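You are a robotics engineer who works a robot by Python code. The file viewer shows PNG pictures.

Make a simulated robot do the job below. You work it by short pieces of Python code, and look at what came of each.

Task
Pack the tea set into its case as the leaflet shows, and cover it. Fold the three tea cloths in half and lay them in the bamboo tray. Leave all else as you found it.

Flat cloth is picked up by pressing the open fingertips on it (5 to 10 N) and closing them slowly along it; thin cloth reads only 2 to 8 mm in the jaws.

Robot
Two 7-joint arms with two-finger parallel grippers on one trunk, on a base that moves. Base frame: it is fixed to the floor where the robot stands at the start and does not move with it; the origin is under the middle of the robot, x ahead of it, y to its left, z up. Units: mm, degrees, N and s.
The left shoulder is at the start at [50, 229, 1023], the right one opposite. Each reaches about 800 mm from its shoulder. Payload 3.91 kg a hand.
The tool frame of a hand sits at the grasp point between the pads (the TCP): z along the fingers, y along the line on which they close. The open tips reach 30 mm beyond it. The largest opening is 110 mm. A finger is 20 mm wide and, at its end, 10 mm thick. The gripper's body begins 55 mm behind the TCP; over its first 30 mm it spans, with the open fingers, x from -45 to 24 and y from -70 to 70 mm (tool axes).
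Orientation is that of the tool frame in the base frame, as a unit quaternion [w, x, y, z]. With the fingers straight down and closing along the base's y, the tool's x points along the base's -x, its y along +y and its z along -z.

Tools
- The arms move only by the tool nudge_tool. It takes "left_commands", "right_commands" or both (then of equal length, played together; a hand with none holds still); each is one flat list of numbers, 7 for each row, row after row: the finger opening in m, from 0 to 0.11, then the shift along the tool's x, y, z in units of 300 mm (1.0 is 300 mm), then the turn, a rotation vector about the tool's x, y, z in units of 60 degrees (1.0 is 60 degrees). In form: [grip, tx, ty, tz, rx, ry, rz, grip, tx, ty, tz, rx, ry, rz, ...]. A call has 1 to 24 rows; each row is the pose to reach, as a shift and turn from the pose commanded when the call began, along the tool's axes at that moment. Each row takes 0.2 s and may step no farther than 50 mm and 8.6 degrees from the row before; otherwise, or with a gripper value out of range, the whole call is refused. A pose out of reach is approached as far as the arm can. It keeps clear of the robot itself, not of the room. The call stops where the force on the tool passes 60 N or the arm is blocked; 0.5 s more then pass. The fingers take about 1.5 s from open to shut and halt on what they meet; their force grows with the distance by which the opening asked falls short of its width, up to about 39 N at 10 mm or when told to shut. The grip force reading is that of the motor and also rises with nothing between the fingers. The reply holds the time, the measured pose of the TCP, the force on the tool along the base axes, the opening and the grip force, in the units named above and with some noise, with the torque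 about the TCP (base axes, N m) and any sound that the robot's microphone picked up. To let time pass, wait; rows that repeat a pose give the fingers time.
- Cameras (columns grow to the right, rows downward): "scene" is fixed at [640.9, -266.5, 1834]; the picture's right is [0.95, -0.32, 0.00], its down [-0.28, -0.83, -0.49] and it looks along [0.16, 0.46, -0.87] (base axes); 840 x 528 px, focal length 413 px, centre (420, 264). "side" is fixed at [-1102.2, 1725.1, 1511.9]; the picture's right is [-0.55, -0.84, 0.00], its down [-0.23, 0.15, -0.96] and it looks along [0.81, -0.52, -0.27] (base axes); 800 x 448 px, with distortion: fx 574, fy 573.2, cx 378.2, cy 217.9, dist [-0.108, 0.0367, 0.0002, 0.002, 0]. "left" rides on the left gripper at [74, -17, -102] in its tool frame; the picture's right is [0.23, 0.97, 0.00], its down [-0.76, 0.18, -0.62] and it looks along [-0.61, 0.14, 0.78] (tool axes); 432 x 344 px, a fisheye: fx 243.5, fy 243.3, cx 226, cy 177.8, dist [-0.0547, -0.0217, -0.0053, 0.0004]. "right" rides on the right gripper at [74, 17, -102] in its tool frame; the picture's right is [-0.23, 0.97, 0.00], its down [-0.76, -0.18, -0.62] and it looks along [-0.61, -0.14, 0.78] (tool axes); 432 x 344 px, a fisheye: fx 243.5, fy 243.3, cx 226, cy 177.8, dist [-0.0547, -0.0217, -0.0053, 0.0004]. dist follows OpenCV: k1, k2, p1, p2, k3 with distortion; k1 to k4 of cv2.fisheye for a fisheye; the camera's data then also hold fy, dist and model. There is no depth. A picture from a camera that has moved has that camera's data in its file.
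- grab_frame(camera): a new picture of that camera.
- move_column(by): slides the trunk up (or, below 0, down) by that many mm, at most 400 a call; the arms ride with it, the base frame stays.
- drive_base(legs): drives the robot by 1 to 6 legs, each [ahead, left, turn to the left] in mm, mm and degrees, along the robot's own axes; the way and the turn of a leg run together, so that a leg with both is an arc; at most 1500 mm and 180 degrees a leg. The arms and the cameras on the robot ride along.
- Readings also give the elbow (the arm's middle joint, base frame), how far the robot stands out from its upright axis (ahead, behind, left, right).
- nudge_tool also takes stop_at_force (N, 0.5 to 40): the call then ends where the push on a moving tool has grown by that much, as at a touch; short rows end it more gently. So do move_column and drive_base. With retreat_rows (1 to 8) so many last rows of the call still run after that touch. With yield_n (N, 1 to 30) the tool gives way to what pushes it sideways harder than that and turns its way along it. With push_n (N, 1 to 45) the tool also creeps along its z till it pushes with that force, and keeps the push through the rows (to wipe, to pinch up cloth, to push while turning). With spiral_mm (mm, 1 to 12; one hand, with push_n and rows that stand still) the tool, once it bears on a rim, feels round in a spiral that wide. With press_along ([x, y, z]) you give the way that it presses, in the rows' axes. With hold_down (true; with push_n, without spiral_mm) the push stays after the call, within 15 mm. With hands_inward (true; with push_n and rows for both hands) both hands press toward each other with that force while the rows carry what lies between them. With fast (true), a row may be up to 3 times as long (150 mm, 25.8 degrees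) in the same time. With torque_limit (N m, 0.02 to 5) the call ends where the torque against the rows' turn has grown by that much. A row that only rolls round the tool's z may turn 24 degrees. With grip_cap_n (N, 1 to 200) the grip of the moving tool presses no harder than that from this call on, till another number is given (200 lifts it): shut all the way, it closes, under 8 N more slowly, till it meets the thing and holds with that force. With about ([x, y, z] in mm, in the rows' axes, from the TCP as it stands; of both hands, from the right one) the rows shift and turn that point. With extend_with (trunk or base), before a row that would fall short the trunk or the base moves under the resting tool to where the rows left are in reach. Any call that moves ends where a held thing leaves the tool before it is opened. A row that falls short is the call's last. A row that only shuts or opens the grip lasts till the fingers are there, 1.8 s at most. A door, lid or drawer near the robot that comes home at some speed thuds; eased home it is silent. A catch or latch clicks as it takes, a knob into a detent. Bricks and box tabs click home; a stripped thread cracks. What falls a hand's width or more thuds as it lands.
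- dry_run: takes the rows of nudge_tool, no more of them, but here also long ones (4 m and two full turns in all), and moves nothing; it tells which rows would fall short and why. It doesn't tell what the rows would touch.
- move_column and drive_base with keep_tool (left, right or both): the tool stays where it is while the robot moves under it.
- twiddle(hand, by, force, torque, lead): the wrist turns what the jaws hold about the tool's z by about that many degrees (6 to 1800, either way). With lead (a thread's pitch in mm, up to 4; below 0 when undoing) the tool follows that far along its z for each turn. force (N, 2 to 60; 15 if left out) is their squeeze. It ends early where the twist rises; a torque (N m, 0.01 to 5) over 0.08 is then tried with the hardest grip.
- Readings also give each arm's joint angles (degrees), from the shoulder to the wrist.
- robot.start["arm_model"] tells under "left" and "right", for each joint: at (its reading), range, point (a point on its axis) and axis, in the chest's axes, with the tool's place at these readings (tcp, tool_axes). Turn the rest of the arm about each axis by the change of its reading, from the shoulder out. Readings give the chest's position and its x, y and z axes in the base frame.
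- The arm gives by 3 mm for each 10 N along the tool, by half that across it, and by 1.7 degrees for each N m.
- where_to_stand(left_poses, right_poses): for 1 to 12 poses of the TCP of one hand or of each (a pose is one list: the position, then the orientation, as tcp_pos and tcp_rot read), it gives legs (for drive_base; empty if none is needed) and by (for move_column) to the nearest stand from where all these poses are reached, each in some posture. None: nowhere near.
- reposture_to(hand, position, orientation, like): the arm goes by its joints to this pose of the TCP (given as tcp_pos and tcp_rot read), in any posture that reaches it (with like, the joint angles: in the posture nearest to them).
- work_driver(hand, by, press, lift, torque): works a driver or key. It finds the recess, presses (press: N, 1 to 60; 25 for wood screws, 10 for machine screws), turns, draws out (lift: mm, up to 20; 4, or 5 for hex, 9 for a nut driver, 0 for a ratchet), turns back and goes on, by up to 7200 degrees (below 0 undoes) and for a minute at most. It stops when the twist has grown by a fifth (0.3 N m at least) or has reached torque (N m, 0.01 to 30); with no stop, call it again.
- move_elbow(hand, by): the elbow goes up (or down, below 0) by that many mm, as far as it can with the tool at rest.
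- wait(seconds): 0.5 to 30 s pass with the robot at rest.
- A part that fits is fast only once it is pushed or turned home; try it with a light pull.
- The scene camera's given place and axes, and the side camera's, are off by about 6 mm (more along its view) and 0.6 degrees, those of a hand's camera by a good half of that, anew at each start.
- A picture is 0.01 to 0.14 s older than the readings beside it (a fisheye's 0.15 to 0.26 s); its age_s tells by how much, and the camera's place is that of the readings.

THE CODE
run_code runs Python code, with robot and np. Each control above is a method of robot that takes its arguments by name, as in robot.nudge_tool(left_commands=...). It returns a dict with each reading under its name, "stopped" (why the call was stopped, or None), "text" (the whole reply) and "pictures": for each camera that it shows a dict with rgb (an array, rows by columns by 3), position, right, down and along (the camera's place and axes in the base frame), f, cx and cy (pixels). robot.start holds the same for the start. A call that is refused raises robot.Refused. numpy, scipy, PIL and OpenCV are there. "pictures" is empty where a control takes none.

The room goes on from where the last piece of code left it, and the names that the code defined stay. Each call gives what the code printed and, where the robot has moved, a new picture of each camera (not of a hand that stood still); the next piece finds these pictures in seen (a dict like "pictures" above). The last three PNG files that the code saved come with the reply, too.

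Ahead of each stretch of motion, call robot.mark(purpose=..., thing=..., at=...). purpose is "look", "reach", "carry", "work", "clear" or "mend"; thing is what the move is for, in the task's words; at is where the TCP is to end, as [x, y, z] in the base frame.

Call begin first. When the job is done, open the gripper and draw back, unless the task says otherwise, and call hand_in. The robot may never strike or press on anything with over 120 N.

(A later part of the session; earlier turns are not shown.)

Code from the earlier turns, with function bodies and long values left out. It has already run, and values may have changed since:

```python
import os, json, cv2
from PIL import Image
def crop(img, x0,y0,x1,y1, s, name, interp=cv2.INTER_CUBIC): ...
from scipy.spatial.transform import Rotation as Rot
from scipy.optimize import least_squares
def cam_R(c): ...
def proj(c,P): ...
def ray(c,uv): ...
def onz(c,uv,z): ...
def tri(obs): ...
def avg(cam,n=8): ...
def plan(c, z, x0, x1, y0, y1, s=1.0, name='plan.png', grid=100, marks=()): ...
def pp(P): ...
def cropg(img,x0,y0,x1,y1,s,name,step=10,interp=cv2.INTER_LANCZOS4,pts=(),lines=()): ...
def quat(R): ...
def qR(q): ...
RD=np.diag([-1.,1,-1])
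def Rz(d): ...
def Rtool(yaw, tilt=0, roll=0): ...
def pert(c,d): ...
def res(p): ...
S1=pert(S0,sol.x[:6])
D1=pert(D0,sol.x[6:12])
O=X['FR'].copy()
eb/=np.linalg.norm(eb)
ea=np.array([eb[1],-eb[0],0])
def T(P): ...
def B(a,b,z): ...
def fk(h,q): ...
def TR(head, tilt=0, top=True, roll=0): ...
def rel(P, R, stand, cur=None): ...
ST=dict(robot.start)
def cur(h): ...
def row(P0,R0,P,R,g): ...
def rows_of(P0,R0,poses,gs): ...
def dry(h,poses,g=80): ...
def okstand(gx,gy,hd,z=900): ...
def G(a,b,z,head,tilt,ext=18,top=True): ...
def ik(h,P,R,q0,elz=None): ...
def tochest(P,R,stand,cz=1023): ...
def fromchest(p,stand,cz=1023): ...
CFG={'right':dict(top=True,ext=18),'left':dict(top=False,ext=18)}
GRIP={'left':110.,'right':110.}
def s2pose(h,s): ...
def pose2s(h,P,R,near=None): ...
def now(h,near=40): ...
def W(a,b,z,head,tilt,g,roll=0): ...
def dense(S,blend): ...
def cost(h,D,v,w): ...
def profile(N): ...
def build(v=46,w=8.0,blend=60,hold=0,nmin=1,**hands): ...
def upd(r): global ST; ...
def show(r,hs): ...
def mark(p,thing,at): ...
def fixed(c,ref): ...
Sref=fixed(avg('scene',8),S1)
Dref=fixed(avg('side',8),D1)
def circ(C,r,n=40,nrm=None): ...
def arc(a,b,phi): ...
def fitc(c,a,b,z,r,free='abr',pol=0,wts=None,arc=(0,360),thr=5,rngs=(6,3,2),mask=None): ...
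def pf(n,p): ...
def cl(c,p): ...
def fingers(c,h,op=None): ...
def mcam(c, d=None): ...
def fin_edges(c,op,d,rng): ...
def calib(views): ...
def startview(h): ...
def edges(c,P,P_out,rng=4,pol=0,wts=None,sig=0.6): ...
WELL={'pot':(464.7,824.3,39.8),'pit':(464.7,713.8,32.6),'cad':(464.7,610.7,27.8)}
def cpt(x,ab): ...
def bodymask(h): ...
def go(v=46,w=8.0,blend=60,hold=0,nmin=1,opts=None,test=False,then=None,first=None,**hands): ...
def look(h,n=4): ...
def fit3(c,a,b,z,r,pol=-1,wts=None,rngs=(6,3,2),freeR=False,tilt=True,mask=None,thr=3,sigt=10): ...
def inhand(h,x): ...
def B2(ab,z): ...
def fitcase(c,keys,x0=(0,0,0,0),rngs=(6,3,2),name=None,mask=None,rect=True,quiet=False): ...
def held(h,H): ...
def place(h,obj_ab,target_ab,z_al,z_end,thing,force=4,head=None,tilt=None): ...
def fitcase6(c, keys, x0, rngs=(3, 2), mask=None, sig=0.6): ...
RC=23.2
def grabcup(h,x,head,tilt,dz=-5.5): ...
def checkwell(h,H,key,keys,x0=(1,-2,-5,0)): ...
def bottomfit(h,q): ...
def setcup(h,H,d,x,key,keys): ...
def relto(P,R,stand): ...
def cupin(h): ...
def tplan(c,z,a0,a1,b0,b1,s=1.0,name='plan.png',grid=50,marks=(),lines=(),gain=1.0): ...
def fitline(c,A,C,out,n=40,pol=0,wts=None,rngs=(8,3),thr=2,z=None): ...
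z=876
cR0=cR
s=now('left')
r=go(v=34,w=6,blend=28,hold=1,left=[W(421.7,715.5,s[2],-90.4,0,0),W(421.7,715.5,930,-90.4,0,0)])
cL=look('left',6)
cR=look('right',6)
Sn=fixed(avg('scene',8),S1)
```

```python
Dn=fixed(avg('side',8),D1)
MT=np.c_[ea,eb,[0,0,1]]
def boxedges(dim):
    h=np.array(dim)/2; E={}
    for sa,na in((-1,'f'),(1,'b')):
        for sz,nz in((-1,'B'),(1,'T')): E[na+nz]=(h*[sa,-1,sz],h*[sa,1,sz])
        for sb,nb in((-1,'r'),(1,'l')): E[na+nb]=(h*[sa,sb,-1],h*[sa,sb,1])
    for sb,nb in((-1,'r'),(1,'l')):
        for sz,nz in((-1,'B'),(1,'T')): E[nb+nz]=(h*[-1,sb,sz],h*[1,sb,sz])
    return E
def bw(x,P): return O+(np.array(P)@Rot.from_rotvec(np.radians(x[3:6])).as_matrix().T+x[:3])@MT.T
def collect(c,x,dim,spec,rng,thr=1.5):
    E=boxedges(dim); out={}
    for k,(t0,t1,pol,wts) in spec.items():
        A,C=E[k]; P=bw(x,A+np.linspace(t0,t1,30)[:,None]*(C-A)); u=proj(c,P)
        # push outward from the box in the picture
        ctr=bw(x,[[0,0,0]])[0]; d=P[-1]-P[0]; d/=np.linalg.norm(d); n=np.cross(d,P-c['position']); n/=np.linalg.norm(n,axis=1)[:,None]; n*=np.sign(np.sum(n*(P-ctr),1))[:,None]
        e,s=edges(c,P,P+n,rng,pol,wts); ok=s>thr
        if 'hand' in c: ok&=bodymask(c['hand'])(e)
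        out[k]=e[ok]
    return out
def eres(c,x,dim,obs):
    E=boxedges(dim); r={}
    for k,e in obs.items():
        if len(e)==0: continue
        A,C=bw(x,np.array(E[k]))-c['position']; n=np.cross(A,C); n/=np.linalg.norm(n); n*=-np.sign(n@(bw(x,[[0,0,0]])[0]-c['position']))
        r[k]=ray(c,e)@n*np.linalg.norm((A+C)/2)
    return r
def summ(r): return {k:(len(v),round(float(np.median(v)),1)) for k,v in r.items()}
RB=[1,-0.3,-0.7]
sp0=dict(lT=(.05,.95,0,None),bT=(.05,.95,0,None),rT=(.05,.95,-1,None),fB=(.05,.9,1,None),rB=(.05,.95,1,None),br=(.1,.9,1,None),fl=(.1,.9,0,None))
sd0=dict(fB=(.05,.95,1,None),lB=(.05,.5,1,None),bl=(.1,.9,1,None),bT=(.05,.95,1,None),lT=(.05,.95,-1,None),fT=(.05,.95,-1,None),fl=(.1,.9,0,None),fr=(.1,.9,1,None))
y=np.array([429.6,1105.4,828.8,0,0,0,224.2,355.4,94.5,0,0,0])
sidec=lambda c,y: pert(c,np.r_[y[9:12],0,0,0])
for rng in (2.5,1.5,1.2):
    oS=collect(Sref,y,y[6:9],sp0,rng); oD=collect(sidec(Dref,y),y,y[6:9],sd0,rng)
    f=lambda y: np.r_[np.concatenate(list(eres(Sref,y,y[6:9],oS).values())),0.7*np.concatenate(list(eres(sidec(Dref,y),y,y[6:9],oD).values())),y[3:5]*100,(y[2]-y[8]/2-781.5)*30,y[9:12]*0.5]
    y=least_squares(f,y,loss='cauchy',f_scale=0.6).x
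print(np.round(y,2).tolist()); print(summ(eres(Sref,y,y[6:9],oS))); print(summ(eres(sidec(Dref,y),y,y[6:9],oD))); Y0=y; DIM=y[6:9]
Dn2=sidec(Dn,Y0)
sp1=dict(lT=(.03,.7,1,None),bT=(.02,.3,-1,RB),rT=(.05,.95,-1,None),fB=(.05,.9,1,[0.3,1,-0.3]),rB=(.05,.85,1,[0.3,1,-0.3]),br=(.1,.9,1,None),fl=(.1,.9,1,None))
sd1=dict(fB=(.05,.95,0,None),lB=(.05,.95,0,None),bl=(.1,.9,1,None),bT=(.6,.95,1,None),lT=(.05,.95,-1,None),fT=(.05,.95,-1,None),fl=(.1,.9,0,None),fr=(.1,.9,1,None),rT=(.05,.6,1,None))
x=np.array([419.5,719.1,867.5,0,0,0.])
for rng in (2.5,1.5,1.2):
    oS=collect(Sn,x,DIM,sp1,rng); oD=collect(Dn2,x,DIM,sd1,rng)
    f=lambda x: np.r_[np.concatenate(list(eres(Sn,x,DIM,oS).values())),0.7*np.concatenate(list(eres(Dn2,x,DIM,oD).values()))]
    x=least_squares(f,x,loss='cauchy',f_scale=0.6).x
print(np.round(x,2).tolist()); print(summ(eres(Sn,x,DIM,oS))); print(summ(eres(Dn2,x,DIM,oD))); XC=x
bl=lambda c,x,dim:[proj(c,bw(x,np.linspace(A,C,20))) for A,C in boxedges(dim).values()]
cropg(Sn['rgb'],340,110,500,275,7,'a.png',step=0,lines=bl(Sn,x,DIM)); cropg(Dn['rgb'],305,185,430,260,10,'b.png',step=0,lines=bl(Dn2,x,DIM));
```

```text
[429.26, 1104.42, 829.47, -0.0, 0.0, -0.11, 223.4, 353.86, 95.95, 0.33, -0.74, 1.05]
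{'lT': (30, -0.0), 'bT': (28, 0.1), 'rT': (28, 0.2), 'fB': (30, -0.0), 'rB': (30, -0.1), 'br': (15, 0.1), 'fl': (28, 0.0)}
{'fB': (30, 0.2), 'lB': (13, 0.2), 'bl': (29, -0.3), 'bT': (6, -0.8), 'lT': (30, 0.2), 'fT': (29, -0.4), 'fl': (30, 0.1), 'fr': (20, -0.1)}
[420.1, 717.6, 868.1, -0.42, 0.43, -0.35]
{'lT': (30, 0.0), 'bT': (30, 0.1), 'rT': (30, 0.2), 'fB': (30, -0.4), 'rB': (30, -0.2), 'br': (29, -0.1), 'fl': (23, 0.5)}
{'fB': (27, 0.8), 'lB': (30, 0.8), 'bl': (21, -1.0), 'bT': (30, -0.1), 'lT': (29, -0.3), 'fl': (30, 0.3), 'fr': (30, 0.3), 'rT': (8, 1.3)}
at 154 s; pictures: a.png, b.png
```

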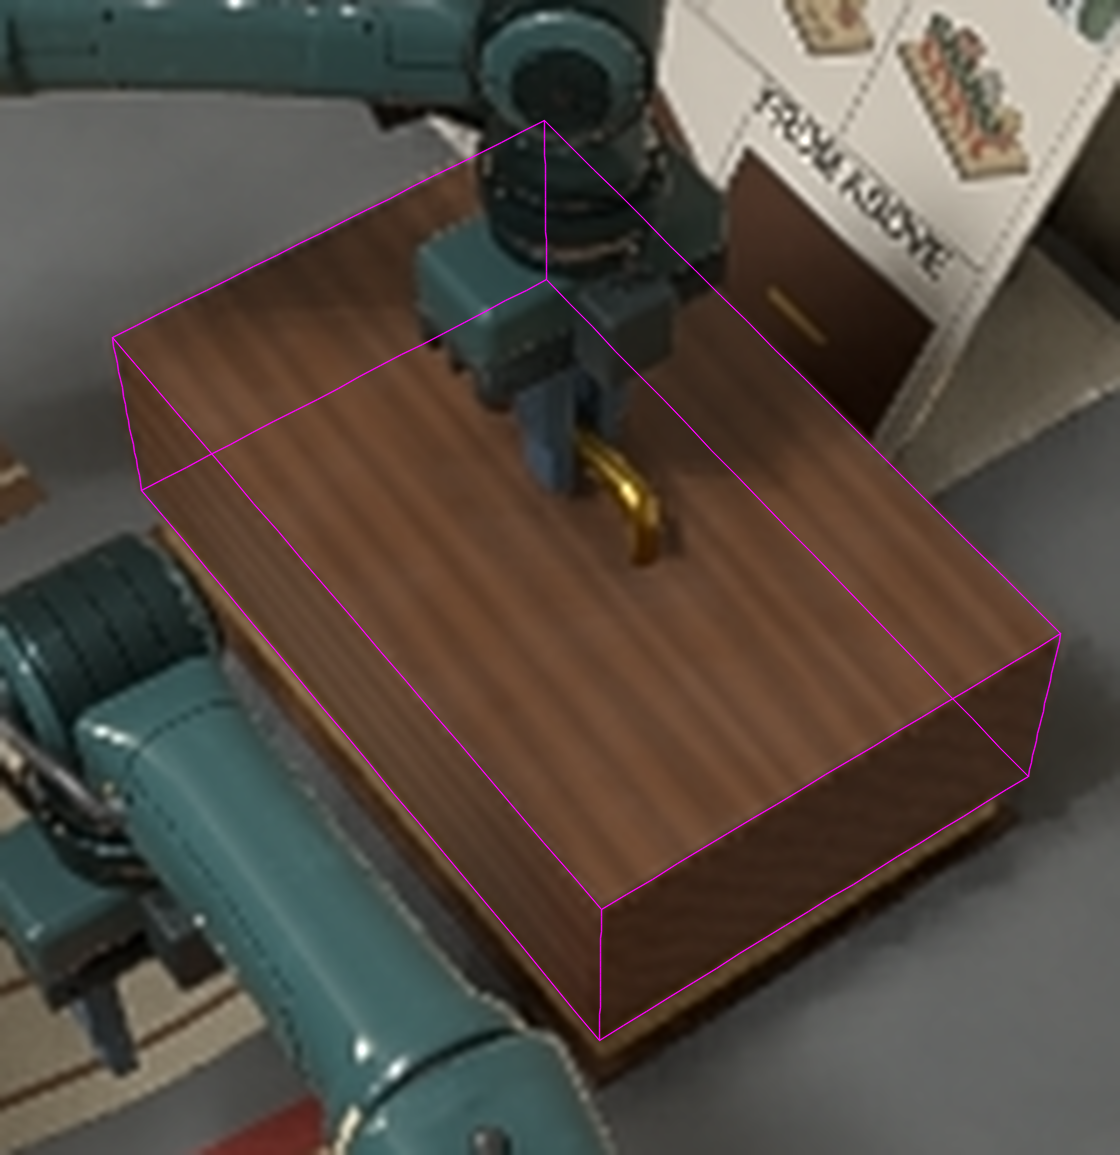

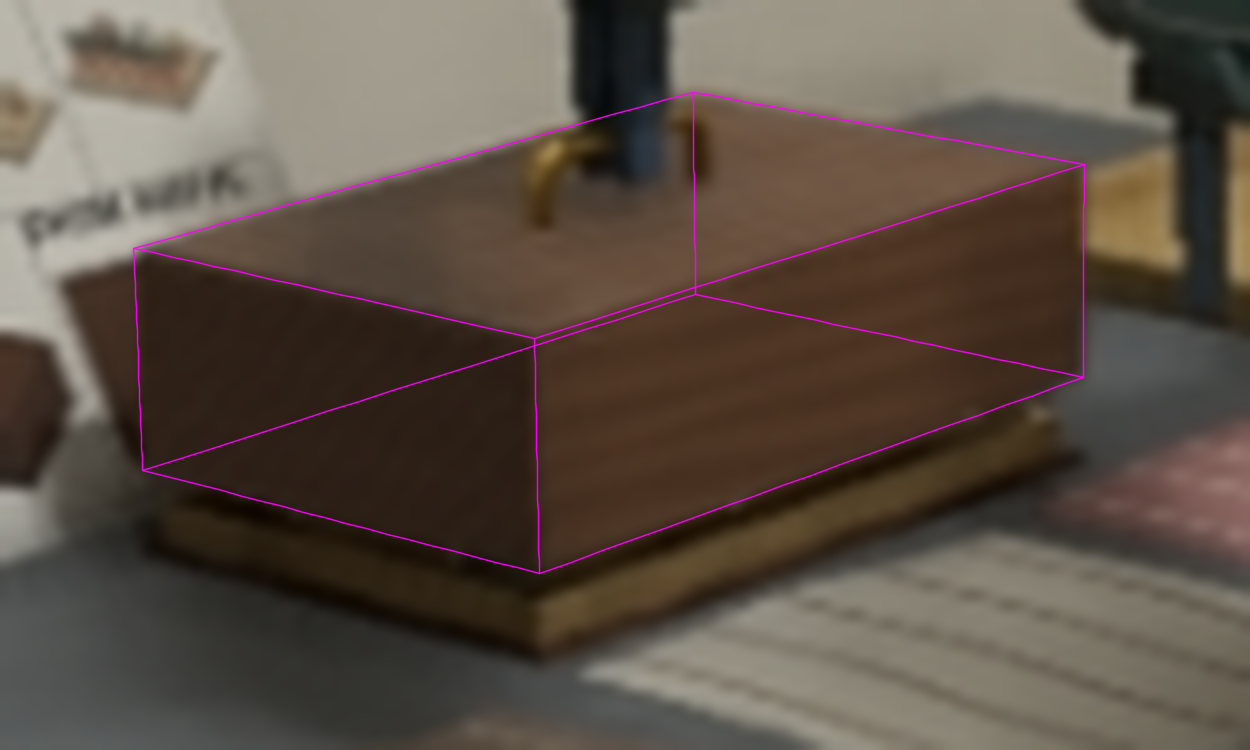

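```python
for zi in (800.5,):
    print('insert top',fitline(cR,(316,555,zi),(316,700,zi),(-1,0),pol=1,wts=[1,1,0],rngs=(2,1.5),thr=1)) 
    print('insert top before',fitline(cR0,(316,555,zi),(316,700,zi),(-1,0),pol=-1,wts=[1,1,0],rngs=(3,1.5),thr=1))
    print('insert foot',fitline(cR,(316,555,zi-16),(316,700,zi-16),(-1,0),pol=-1,wts=[1,1,0],rngs=(3,1.5),thr=1))
    print('insert foot before',fitline(cR0,(316,555,zi-16),(316,700,zi-16),(-1,0),pol=-1,wts=[1,1,0],rngs=(3,1.5),thr=1))
    print('cover foot',fitline(cR,(310,545,zi+16.7),(310,700,zi+16.7),(-1,0),pol=-1,wts=[1,-0.5,0],rngs=(3,1.5),thr=1))
    print('insert corner',T(onz(cR,[[369.3,127]],zi)),T(onz(cR,[[363.3,122.5]],zi-16)),'cover corner',T(onz(cR,[[371.2,141.8]],zi+17.9)))
    print('insert right edge before',fitline(cR0,(318,548,zi),(345,548,zi),(0,-1),pol=-1,wts=[1,.5,-1],rngs=(4,1.5),thr=1))
for k in range(3):
    a,b_,_=WELL[f'c{k}']; print(fit3(cR0,a+2,b_-1,828,RC,tilt=False,rngs=(5,2))[:3]-[a,b_,0])
cropg(cR['rgb'],345,95,400,170,14,'a.png',step=5)
y=np.array([419.5,719.1,796.5,0,0,0,210.5,341.6,16.]); YB=[1,0.8,-0.8]
spI=dict(lT=(.05,.95,-1,YB),bT=(.05,.95,-1,YB),rT=(.05,.95,-1,YB),fB=(.05,.95,-1,YB)); sdI=dict(fB=(.05,.95,-1,YB),lB=(.05,.95,-1,YB),fT=(.05,.95,0,YB),fr=(.1,.9,-1,YB),bl=(.1,.9,-1,YB),fl=(.1,.9,0,None)); sdJ=dict(rT=(.05,.95,-1,YB),bT=(.05,.5,-1,YB))
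Dr2=sidec(Dref,Y0)
for rng in (1.5,1.0):
    oS=collect(Sref,y,y[6:9],spI,rng); oD=collect(Dn2,y,y[6:9],sdI,rng); oJ=collect(Dr2,y,y[6:9],sdJ,rng)
    f=lambda y: np.r_[np.concatenate(list(eres(Sref,y,y[6:9],oS).values())),0.7*np.concatenate(list(eres(Dn2,y,y[6:9],oD).values())+list(eres(Dr2,y,y[6:9],oJ).values())),y[3:5]*100,(y[8]-16)*2]
    y=least_squares(f,y,loss='cauchy',f_scale=0.6).x
print(np.round(y,2).tolist(),summ(eres(Sref,y,y[6:9],oS)),summ(eres(Dn2,y,y[6:9],oD)),summ(eres(Dr2,y,y[6:9],oJ)))
```

```text
insert top (array([312.5, 555. , 800.5]), array([314.6, 700. , 800.5]), 6, 0.16759294490849377)
insert top before (array([319. , 555. , 800.5]), array([319.7, 700. , 800.5]), 38, 0.12722893113922454)
insert foot (array([319.3, 555. , 784.5]), array([320.2, 700. , 784.5]), 38, 0.13764773519742401)
insert foot before (array([318.7, 555. , 784.5]), array([319.9, 700. , 784.5]), 37, 0.14127047083241479)
cover foot (array([312.1, 545. , 817.2]), array([312.6, 700. , 817.2]), 33, 0.09152659684444531)
insert corner [[319.2 549.5 800.5]] [[319.6 547.1 784.5]] cover corner [[312.2 541.7 818.4]]
insert right edge before (array([318. , 549. , 800.5]), array([345. , 548.8, 800.5]), 39, 0.10536640369954225)
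circle [365.82, 584.61, 831.22, 0.0, -0.0, 23.2] n 77 of 89 mad 0.19
[  4.1   0.8 831.2]
circle [366.43, 639.05, 830.35, 0.0, -0.0, 23.2] n 68 of 74 mad 0.15
[  4.7   1.  830.4]
circle [197.44, 700.41, 1015.35, -0.0, 0.0, 23.2] n 6 of 6 mad 0.0
[-164.3    8.2 1015.3]
[419.55, 718.54, 796.57, 0.0, 0.0, -0.04, 209.9, 341.89, 17.51] {'lT': (30, 0.0), 'bT': (30, -0.0), 'rT': (30, -0.0), 'fB': (15, -0.2)} {'fB': (30, 0.2), 'lB': (30, -0.3), 'fT': (29, -0.4), 'bl': (29, 0.4), 'fl': (30, -0.4)} {'rT': (26, 0.2), 'bT': (30, -0.5)}
at 154 s; pictures: a.png
```

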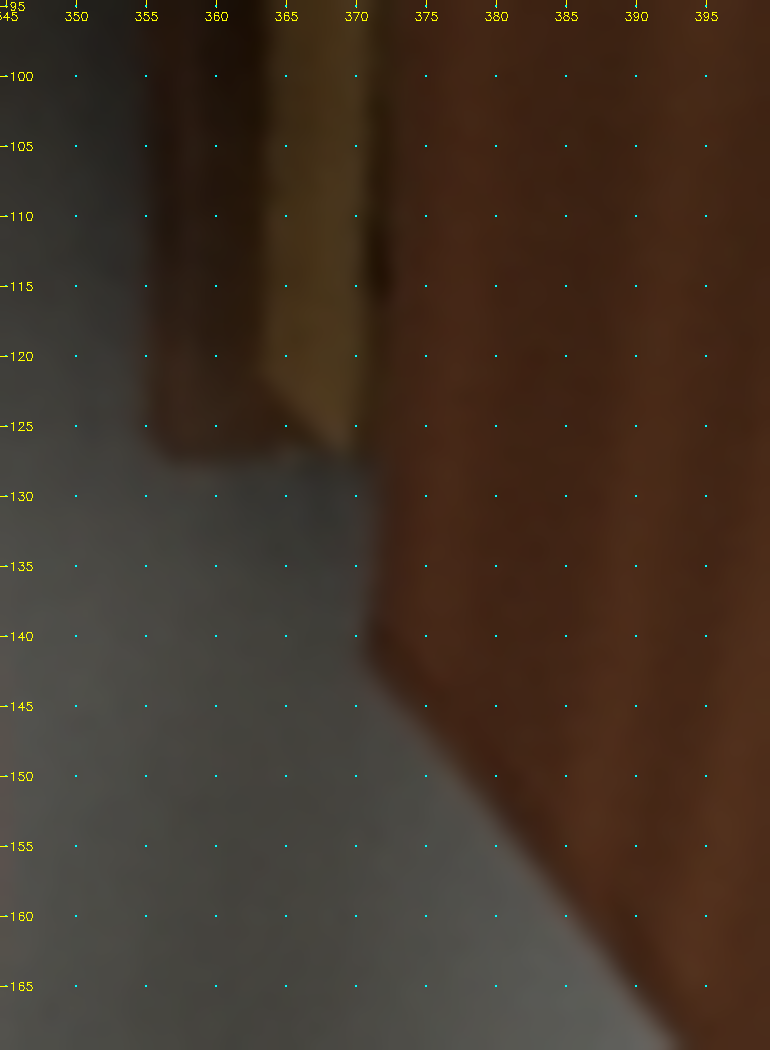

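```python
s=now('left'); print(s)
tg=W(s[0]-0.3,s[1]+0.5,895,s[3]+0.12,-0.3,0); t1=tg.copy(); t1[2]=924
mark('carry','cover',s2pose('left',tg)[0])
r=go(v=4,blend=5,left=[t1,tg],opts=dict(stop_at_force=8)); print(r['text'][:330])
cR=look('right',4); cropg(cR['rgb'],300,0,432,170,5,'a.png',step=10); c=avg('side',6); cropg(c['rgb'],305,185,430,260,10,'b.png',step=0);
```

```text
[421.9 715.4 931.8 -90.6   0.2  -0.3   0. ]
left G [421.7 716.  901.1 -90.1  -0.2   0. ] F [-0.5, 0.3, -2.4] open 11.4 gf 38.9 elbow [ 185.5  900.2 1116. ] q [85.4, -4.5, -85.7, 37.1, 83.4, -89.3, -48.2]
t 157.0 stopped: stopped in row 11 (left hand): the force on the tool changed by as much as was asked; the commanded pose now lies on the row's line, as far along as the tool got {}
clock: 157.0
left_tcp_pos: [895.9, 484.9, 919.1]
left_tcp_rot: [-0.001, 0.595, 0.803, 0.001]
left_wrist_force: [-0.5, 0.3, -2.4]
left_wrist_torque: [-0.07, 0.02, -0.02]
left_opening: 11.4
left_grip_force: 38.9
left_joint angles: [85.4, -4.5, -85.7, 37.1, 83.4, -89.3, -48.2]
left_elbow: [616.2, 592.1, 1116.0]
right_tcp_pos: [684.
at 157 s; pictures: scene, left, side, a.png, b.png
```

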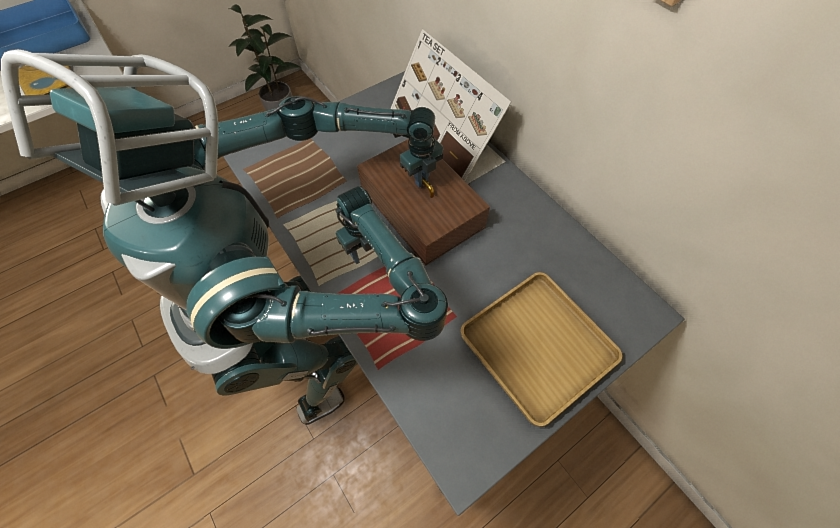

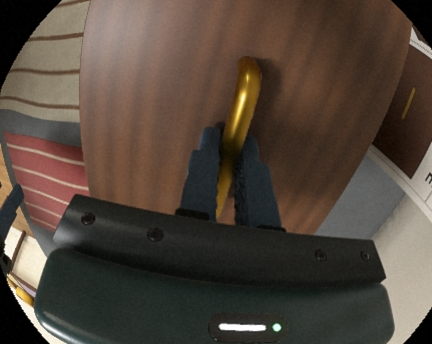

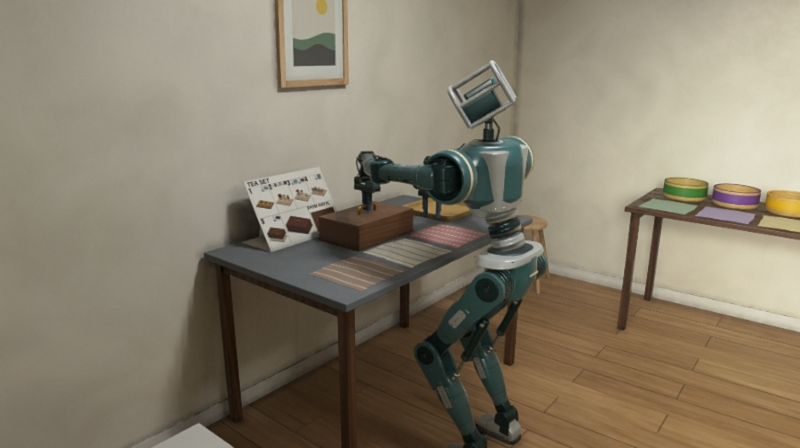

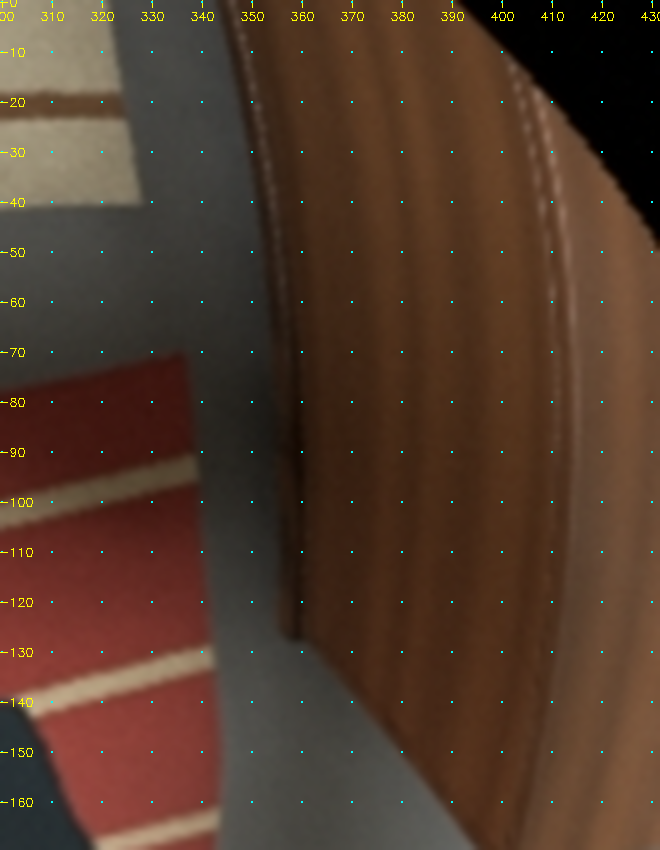

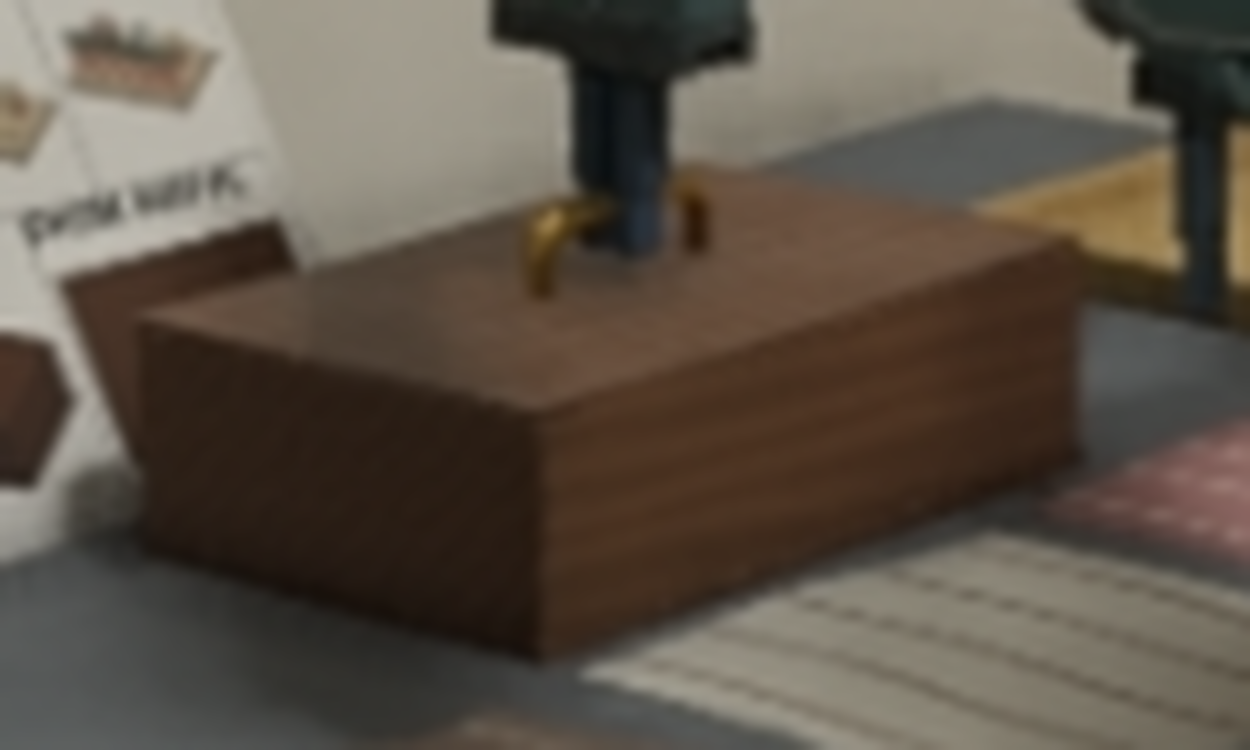

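```python
tplan(Sref,781.5,0,600,-20,1240,1.1,name='a.png',grid=50)
tplan(Sref,808,220,600,-20,380,2.5,name='b.png',grid=50)
x0,y0,h0=ST['robot x, y, heading']
def okstand(gx,gy,dh,z=930):
    c=np.array([x0,y0,0])+Rz(h0)@np.array([gx,gy,0]); M=Rz(h0+dh)
    rp=[list(map(float,c+M@np.array([50+560*np.cos(np.radians(k)),-229+560*np.sin(np.radians(k)),z])))+quat(M@RD) for k in (-60,20)]
    lp=[list(map(float,c+M@np.array([50+560*np.cos(np.radians(k)),229+560*np.sin(np.radians(k)),z])))+quat(M@RD) for k in (60,-20)]
    r=robot.where_to_stand(left_poses=lp,right_poses=rp); return T(c)[:2],r.get('legs'),r.get('by')
for dh in (0,-15):
    for gy in (-300,-375,-450,-525,-600):
        for gx in (0,-75):
            t,L,by=okstand(gx,gy,dh); print(dh,t,(gx,gy),L,by)
            if L and L[0][0]==gx and L[0][1]==gy: break
```

```text
0 [-177.9  417.8] (0, -300) None None
0 [-252.9  418.6] (-75, -300) [[0.0, -300.0, 0.0]] 0.0
0 [-178.7  342.8] (0, -375) None None
0 [-253.7  343.6] (-75, -375) [[0.0, -375.0, 0.0]] 0.0
0 [-179.4  267.8] (0, -450) None None
0 [-254.4  268.6] (-75, -450) None None
0 [-180.2  192.8] (0, -525) None None
0 [-255.2  193.6] (-75, -525) None None
0 [-180.9  117.8] (0, -600) None None
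0 [-255.9  118.6] (-75, -600) None None
-15 [-177.9  417.8] (0, -300) None None
-15 [-252.9  418.6] (-75, -300) [[0.0, -300.0, 0.0], [0.0, 0.0, -15.0]] 0.0
-15 [-178.7  342.8] (0, -375) None None
-15 [-253.7  343.6] (-75, -375) [[0.0, -375.0, 0.0], [0.0, 0.0, -15.0]] 0.0
-15 [-179.4  267.8] (0, -450) None None
-15 [-254.4  268.6] (-75, -450) None None
-15 [-180.2  192.8] (0, -525) None None
-15 [-255.2  193.6] (-75, -525) None None
-15 [-180.9  117.8] (0, -600) None None
-15 [-255.9  118.6] (-75, -600) None None
at 157 s; pictures: scene, side, a.png, b.png
```

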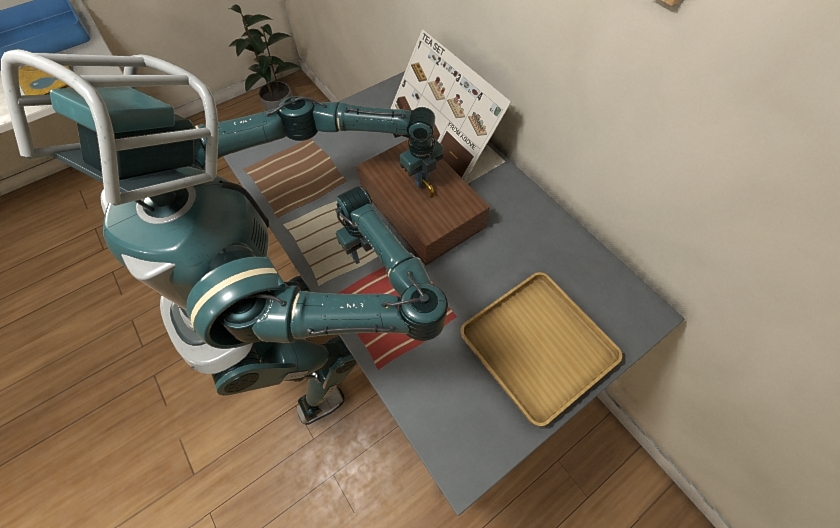

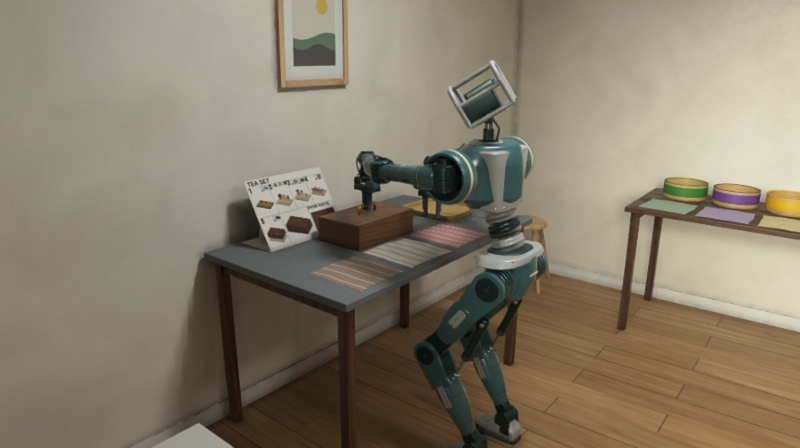

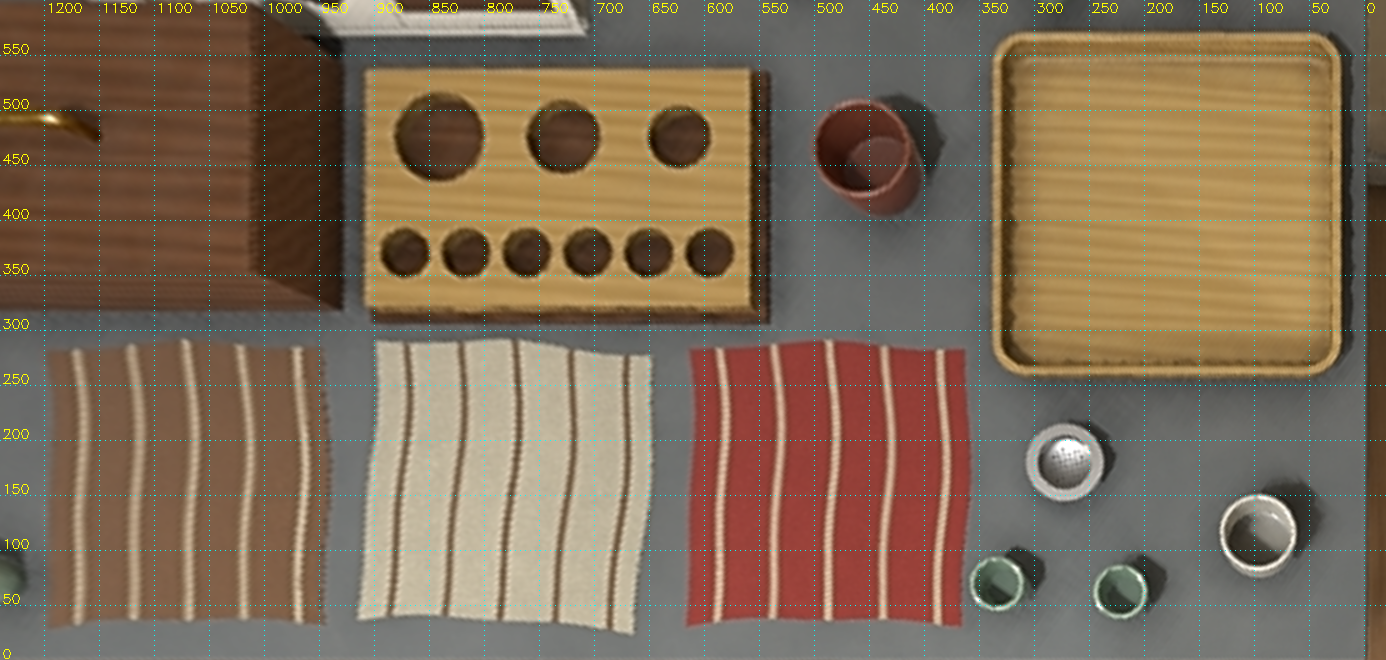

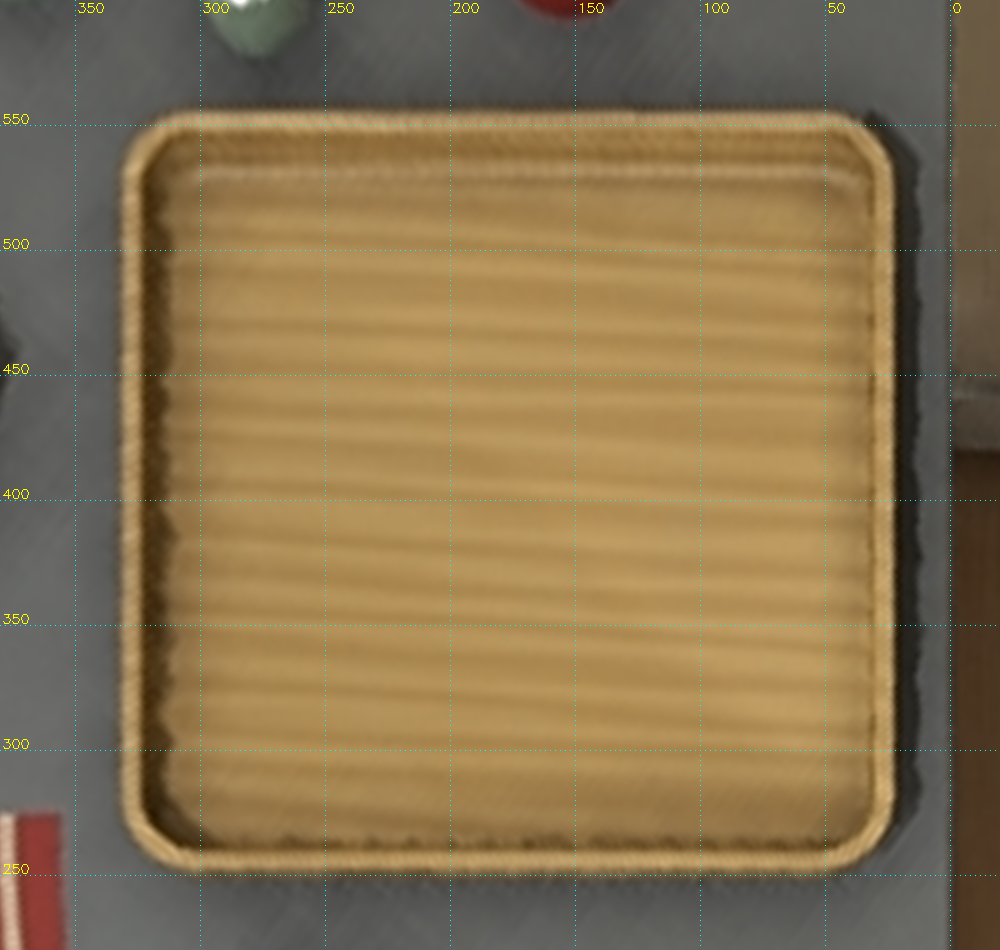

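```python
CFG['left']['ext']=30; CFG['right']['ext']=30
s=now('left',-90); hl=W(164,884,835,-92.7,0,46); hr=W(155,668,835,87.3,0,46)
mark('reach','white tea cloth',s2pose('left',hl)[0])
r=go(v=42,blend=40,first=dict(left=44),hold=1,left=[W(s[0],s[1],945,-90,0,44),W(200,865,935,-92,0,46),hl],right=[hr])
cL=look('left'); cR=look('right'); Sn=fixed(avg('scene',6),S1)
tplan(cL,775,0,330,700,960,3,name='a.png',grid=50); tplan(cR,778,0,330,560,820,3,name='b.png',grid=50); cropg(Sn['rgb'],340,110,500,275,6,'c.png',step=0);
```

```text
left G [163.9 884.  833.6 -92.7  -0.1   0.2] F [0.1, -0.1, -0.5] open 44.1 gf 0.0 elbow [  82.3 1172.  1076. ] q [72.9, 50.6, -89.4, 128.0, 73.4, -86.8, -14.5]
right G [155.4 667.6 835.5  87.6   0.2  -0. ] F [0.0, -0.1, -0.1] open 47.7 gf 0.1 elbow [ 157.8  367.9 1090. ] q [80.7, 26.1, -97.3, 119.5, -102.9, 84.1, 6.7]
t 160.4 stopped: None {}
at 160 s; pictures: scene, right, left, side, a.png, b.png, c.png
```

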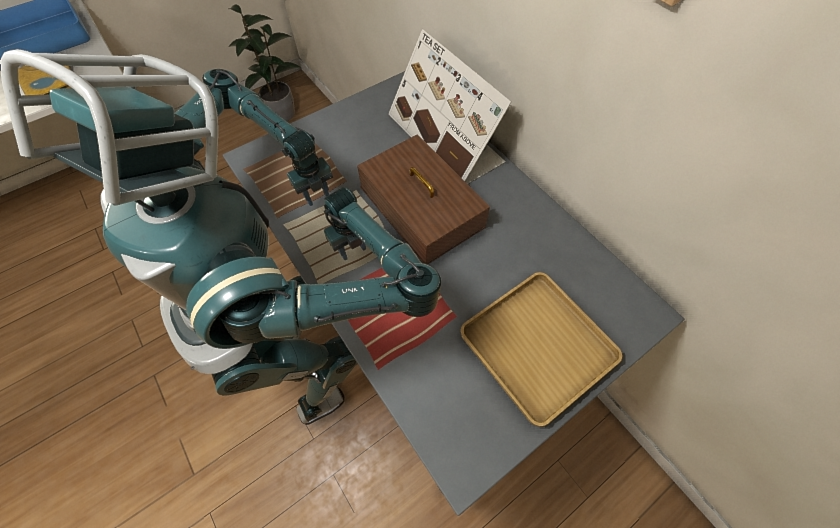

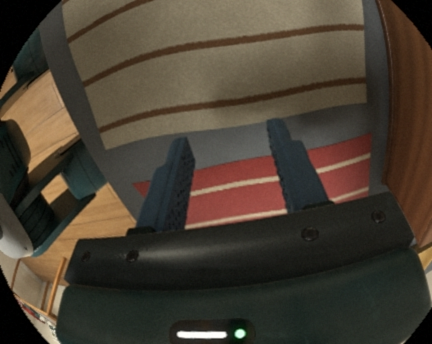

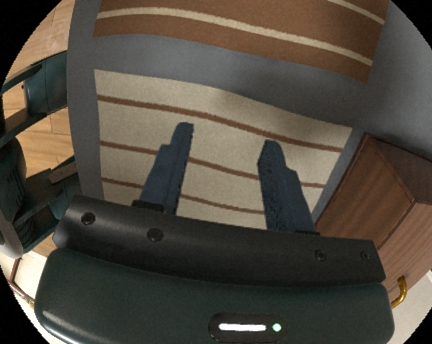

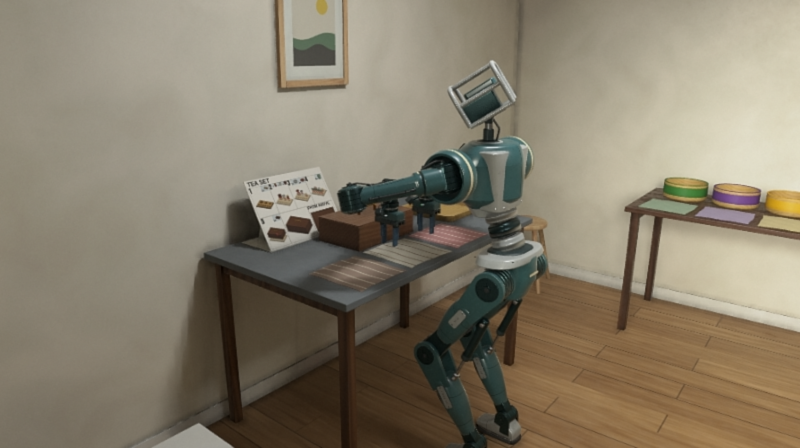

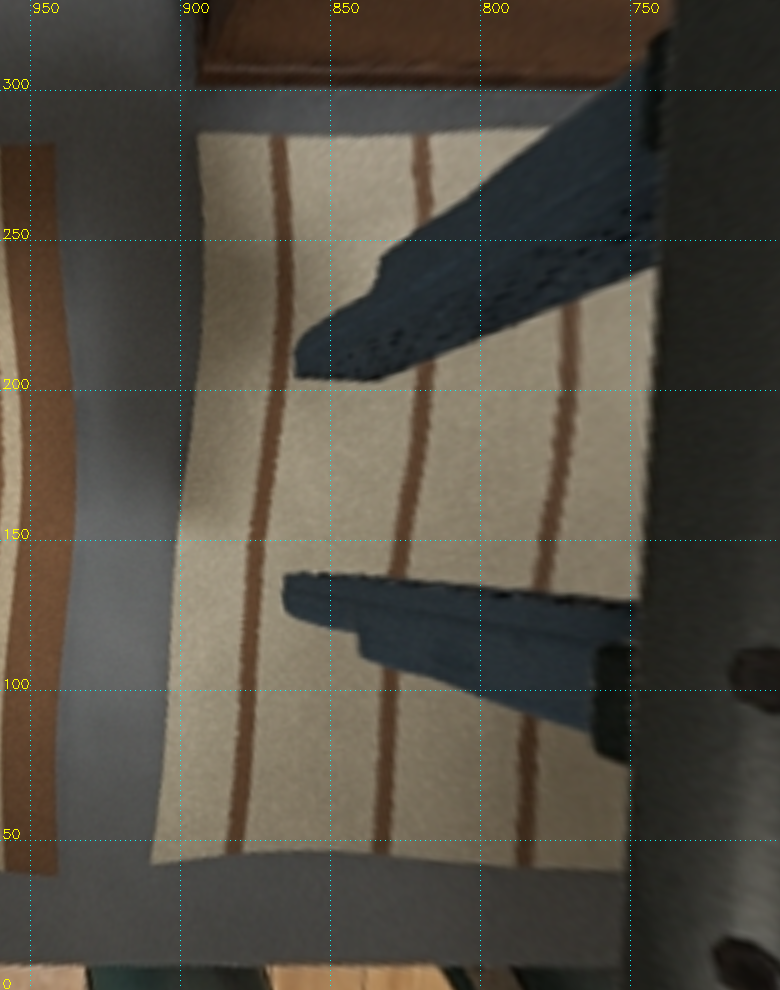

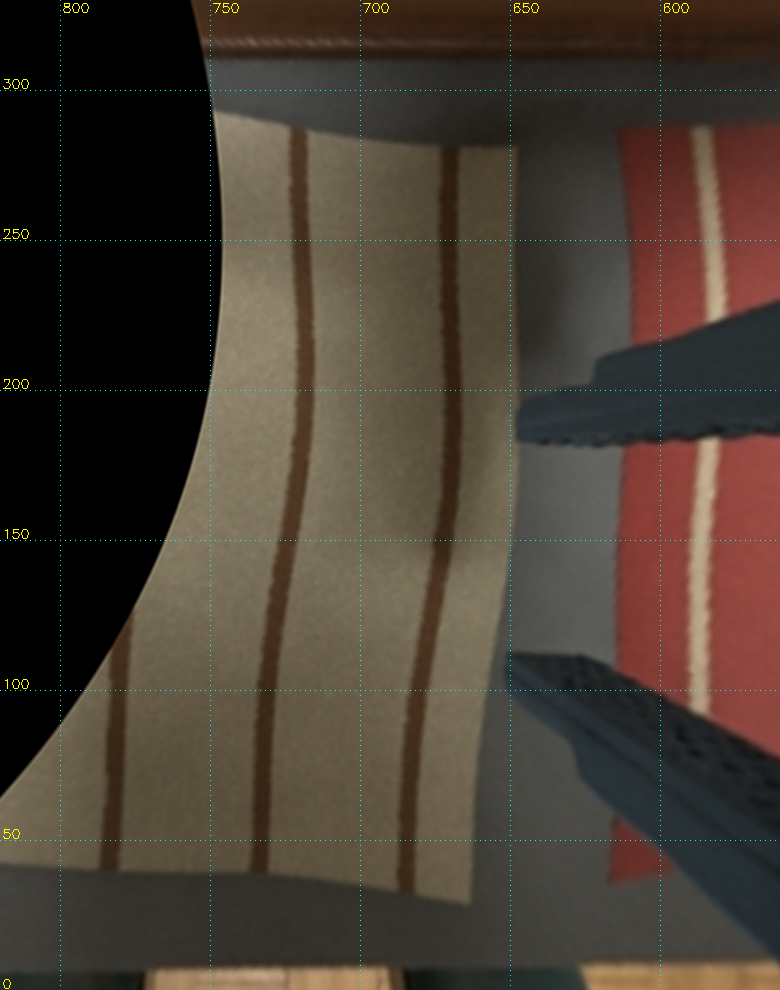

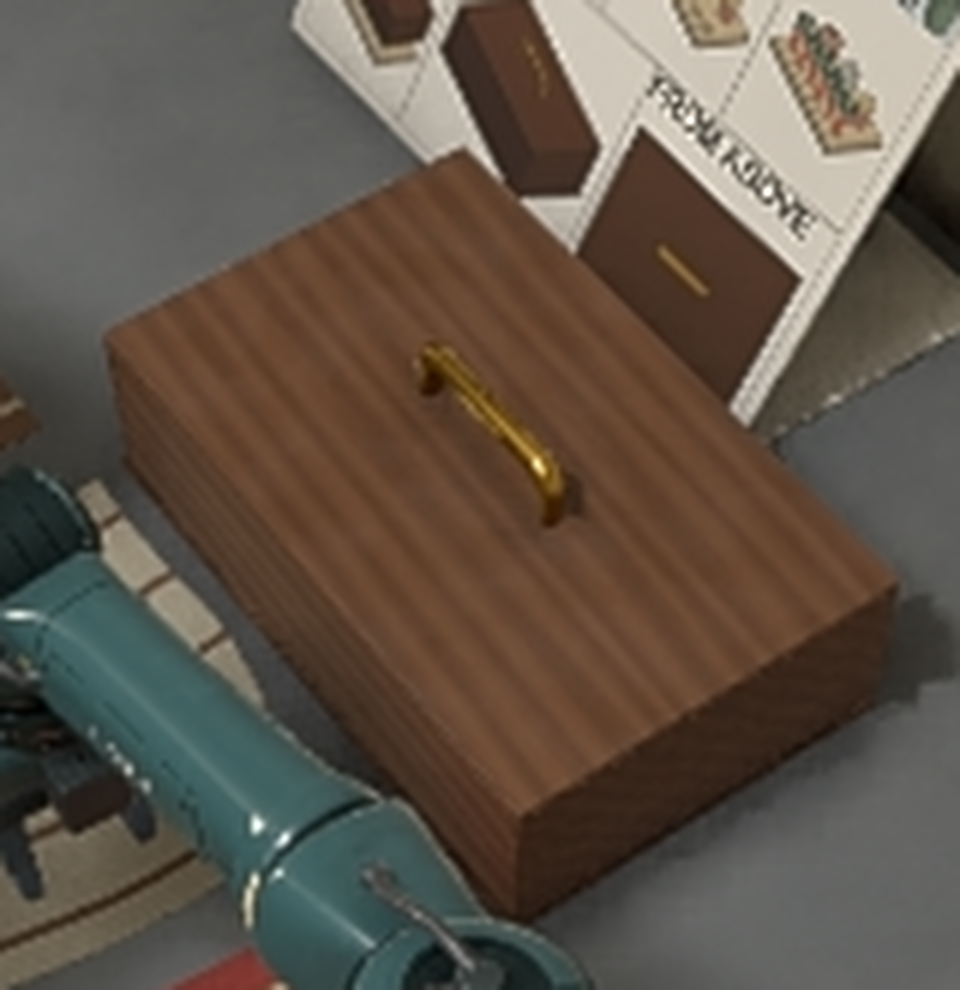

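```python
def pinch(pl,pr,thing,op=44,push=7,still=6):
    mark('reach',thing,s2pose('left',pl)[0])
    r=go(v=22,left=[pl],right=[pr])
    gs=[op]*still+list(np.arange(op-4,10,-4))+[6,0,0,0]
    rows=[]
    for g in gs: rows+=[float(g)/1000,0,0,0,0,0,0]
    mark('work',thing,s2pose('left',pl)[0])
    r=upd(robot.nudge_tool(left_commands=rows,right_commands=rows,push_n=push,grip_cap_n=200)); GRIP['left']=GRIP['right']=0.
    show(r,['left','right']); return r
r=pinch(W(165.5,880,779,-92.7,0,44),W(155.5,666,784,87.3,0,44),'white tea cloth'); print(r['text'][-700:])
cL=look('left'); cR=look('right')
Image.fromarray(np.hstack([cv2.resize(c['rgb'][20:240,110:350],None,fx=3,fy=3,interpolation=cv2.INTER_CUBIC) for c in (cL,cR)])).save('a.png')
```

```text
left G [165.5 880.5 779.3 -92.7  -0.1   0.2] F [-0.3, -0.2, -0.1] open 44.1 gf 0.0 elbow [  81.8 1163.8 1050.8] q [66.8, 48.5, -93.2, 123.2, 65.4, -81.8, -15.3]
right G [155.3 666.  783.6  87.    0.    0.2] F [-0.1, 0.0, -0.3] open 44.6 gf 0.1 elbow [ 153.5  371.5 1062. ] q [75.4, 25.5, -101.7, 115.9, -109.9, 80.1, 6.1]
t 161.7 stopped: None {}
left G [166.7 879.8 777.6 -92.8   0.1   0.2] F [0.3, 0.4, 9.2] open 2.5 gf 33.1 elbow [  81.9 1163.7 1050. ] q [66.5, 48.4, -93.0, 122.7, 65.4, -81.4, -15.8]
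right G [155.1 666.9 781.3  87.2  -0.4  -0. ] F [-0.9, 0.0, 6.0] open 2.5 gf 35.0 elbow [ 154.   373.2 1060. ] q [75.1, 25.0, -101.9, 115.4, -110.2, 80.3, 6.0]
t 167.2 stopped: None {}
.3, 811.3]
right_tcp_rot: [0.003, 0.614, 0.789, -0.002]
right_wrist_force: [-0.9, 0.0, 6.0]
right_mean force: [-0.31, -0.48, 6.57]
right_wrist_torque: [0.02, 0.04, 0.0]
right_opening: 2.5
right_grip_force: 35.0
right_joint angles: [75.1, 25.0, -101.9, 115.4, -110.2, 80.3, 6.0]
right_elbow: [740.0, 78.9, 1060.0]
left joints allow a turn about the tool's z of: [160.0, -210.0]
right joints allow a turn about the tool's z of: [190.0, -180.0]
trunk travel left (down, up): [-359.0, 144.0]
robot x, y, heading: [324.8, 312.4, 16.4]
stands out: [390.0, 300.0, 510.0, 410.0]
chest position: [326.3, 312.6, 1138.7]
chest axes: [[0.9581, 0.2864, 0.0008], [-0.2864, 0.9581, 0.0001], [-0.0008, -0.0004, 1.0]]
at 167 s; pictures: scene, right, left, side, a.png
```

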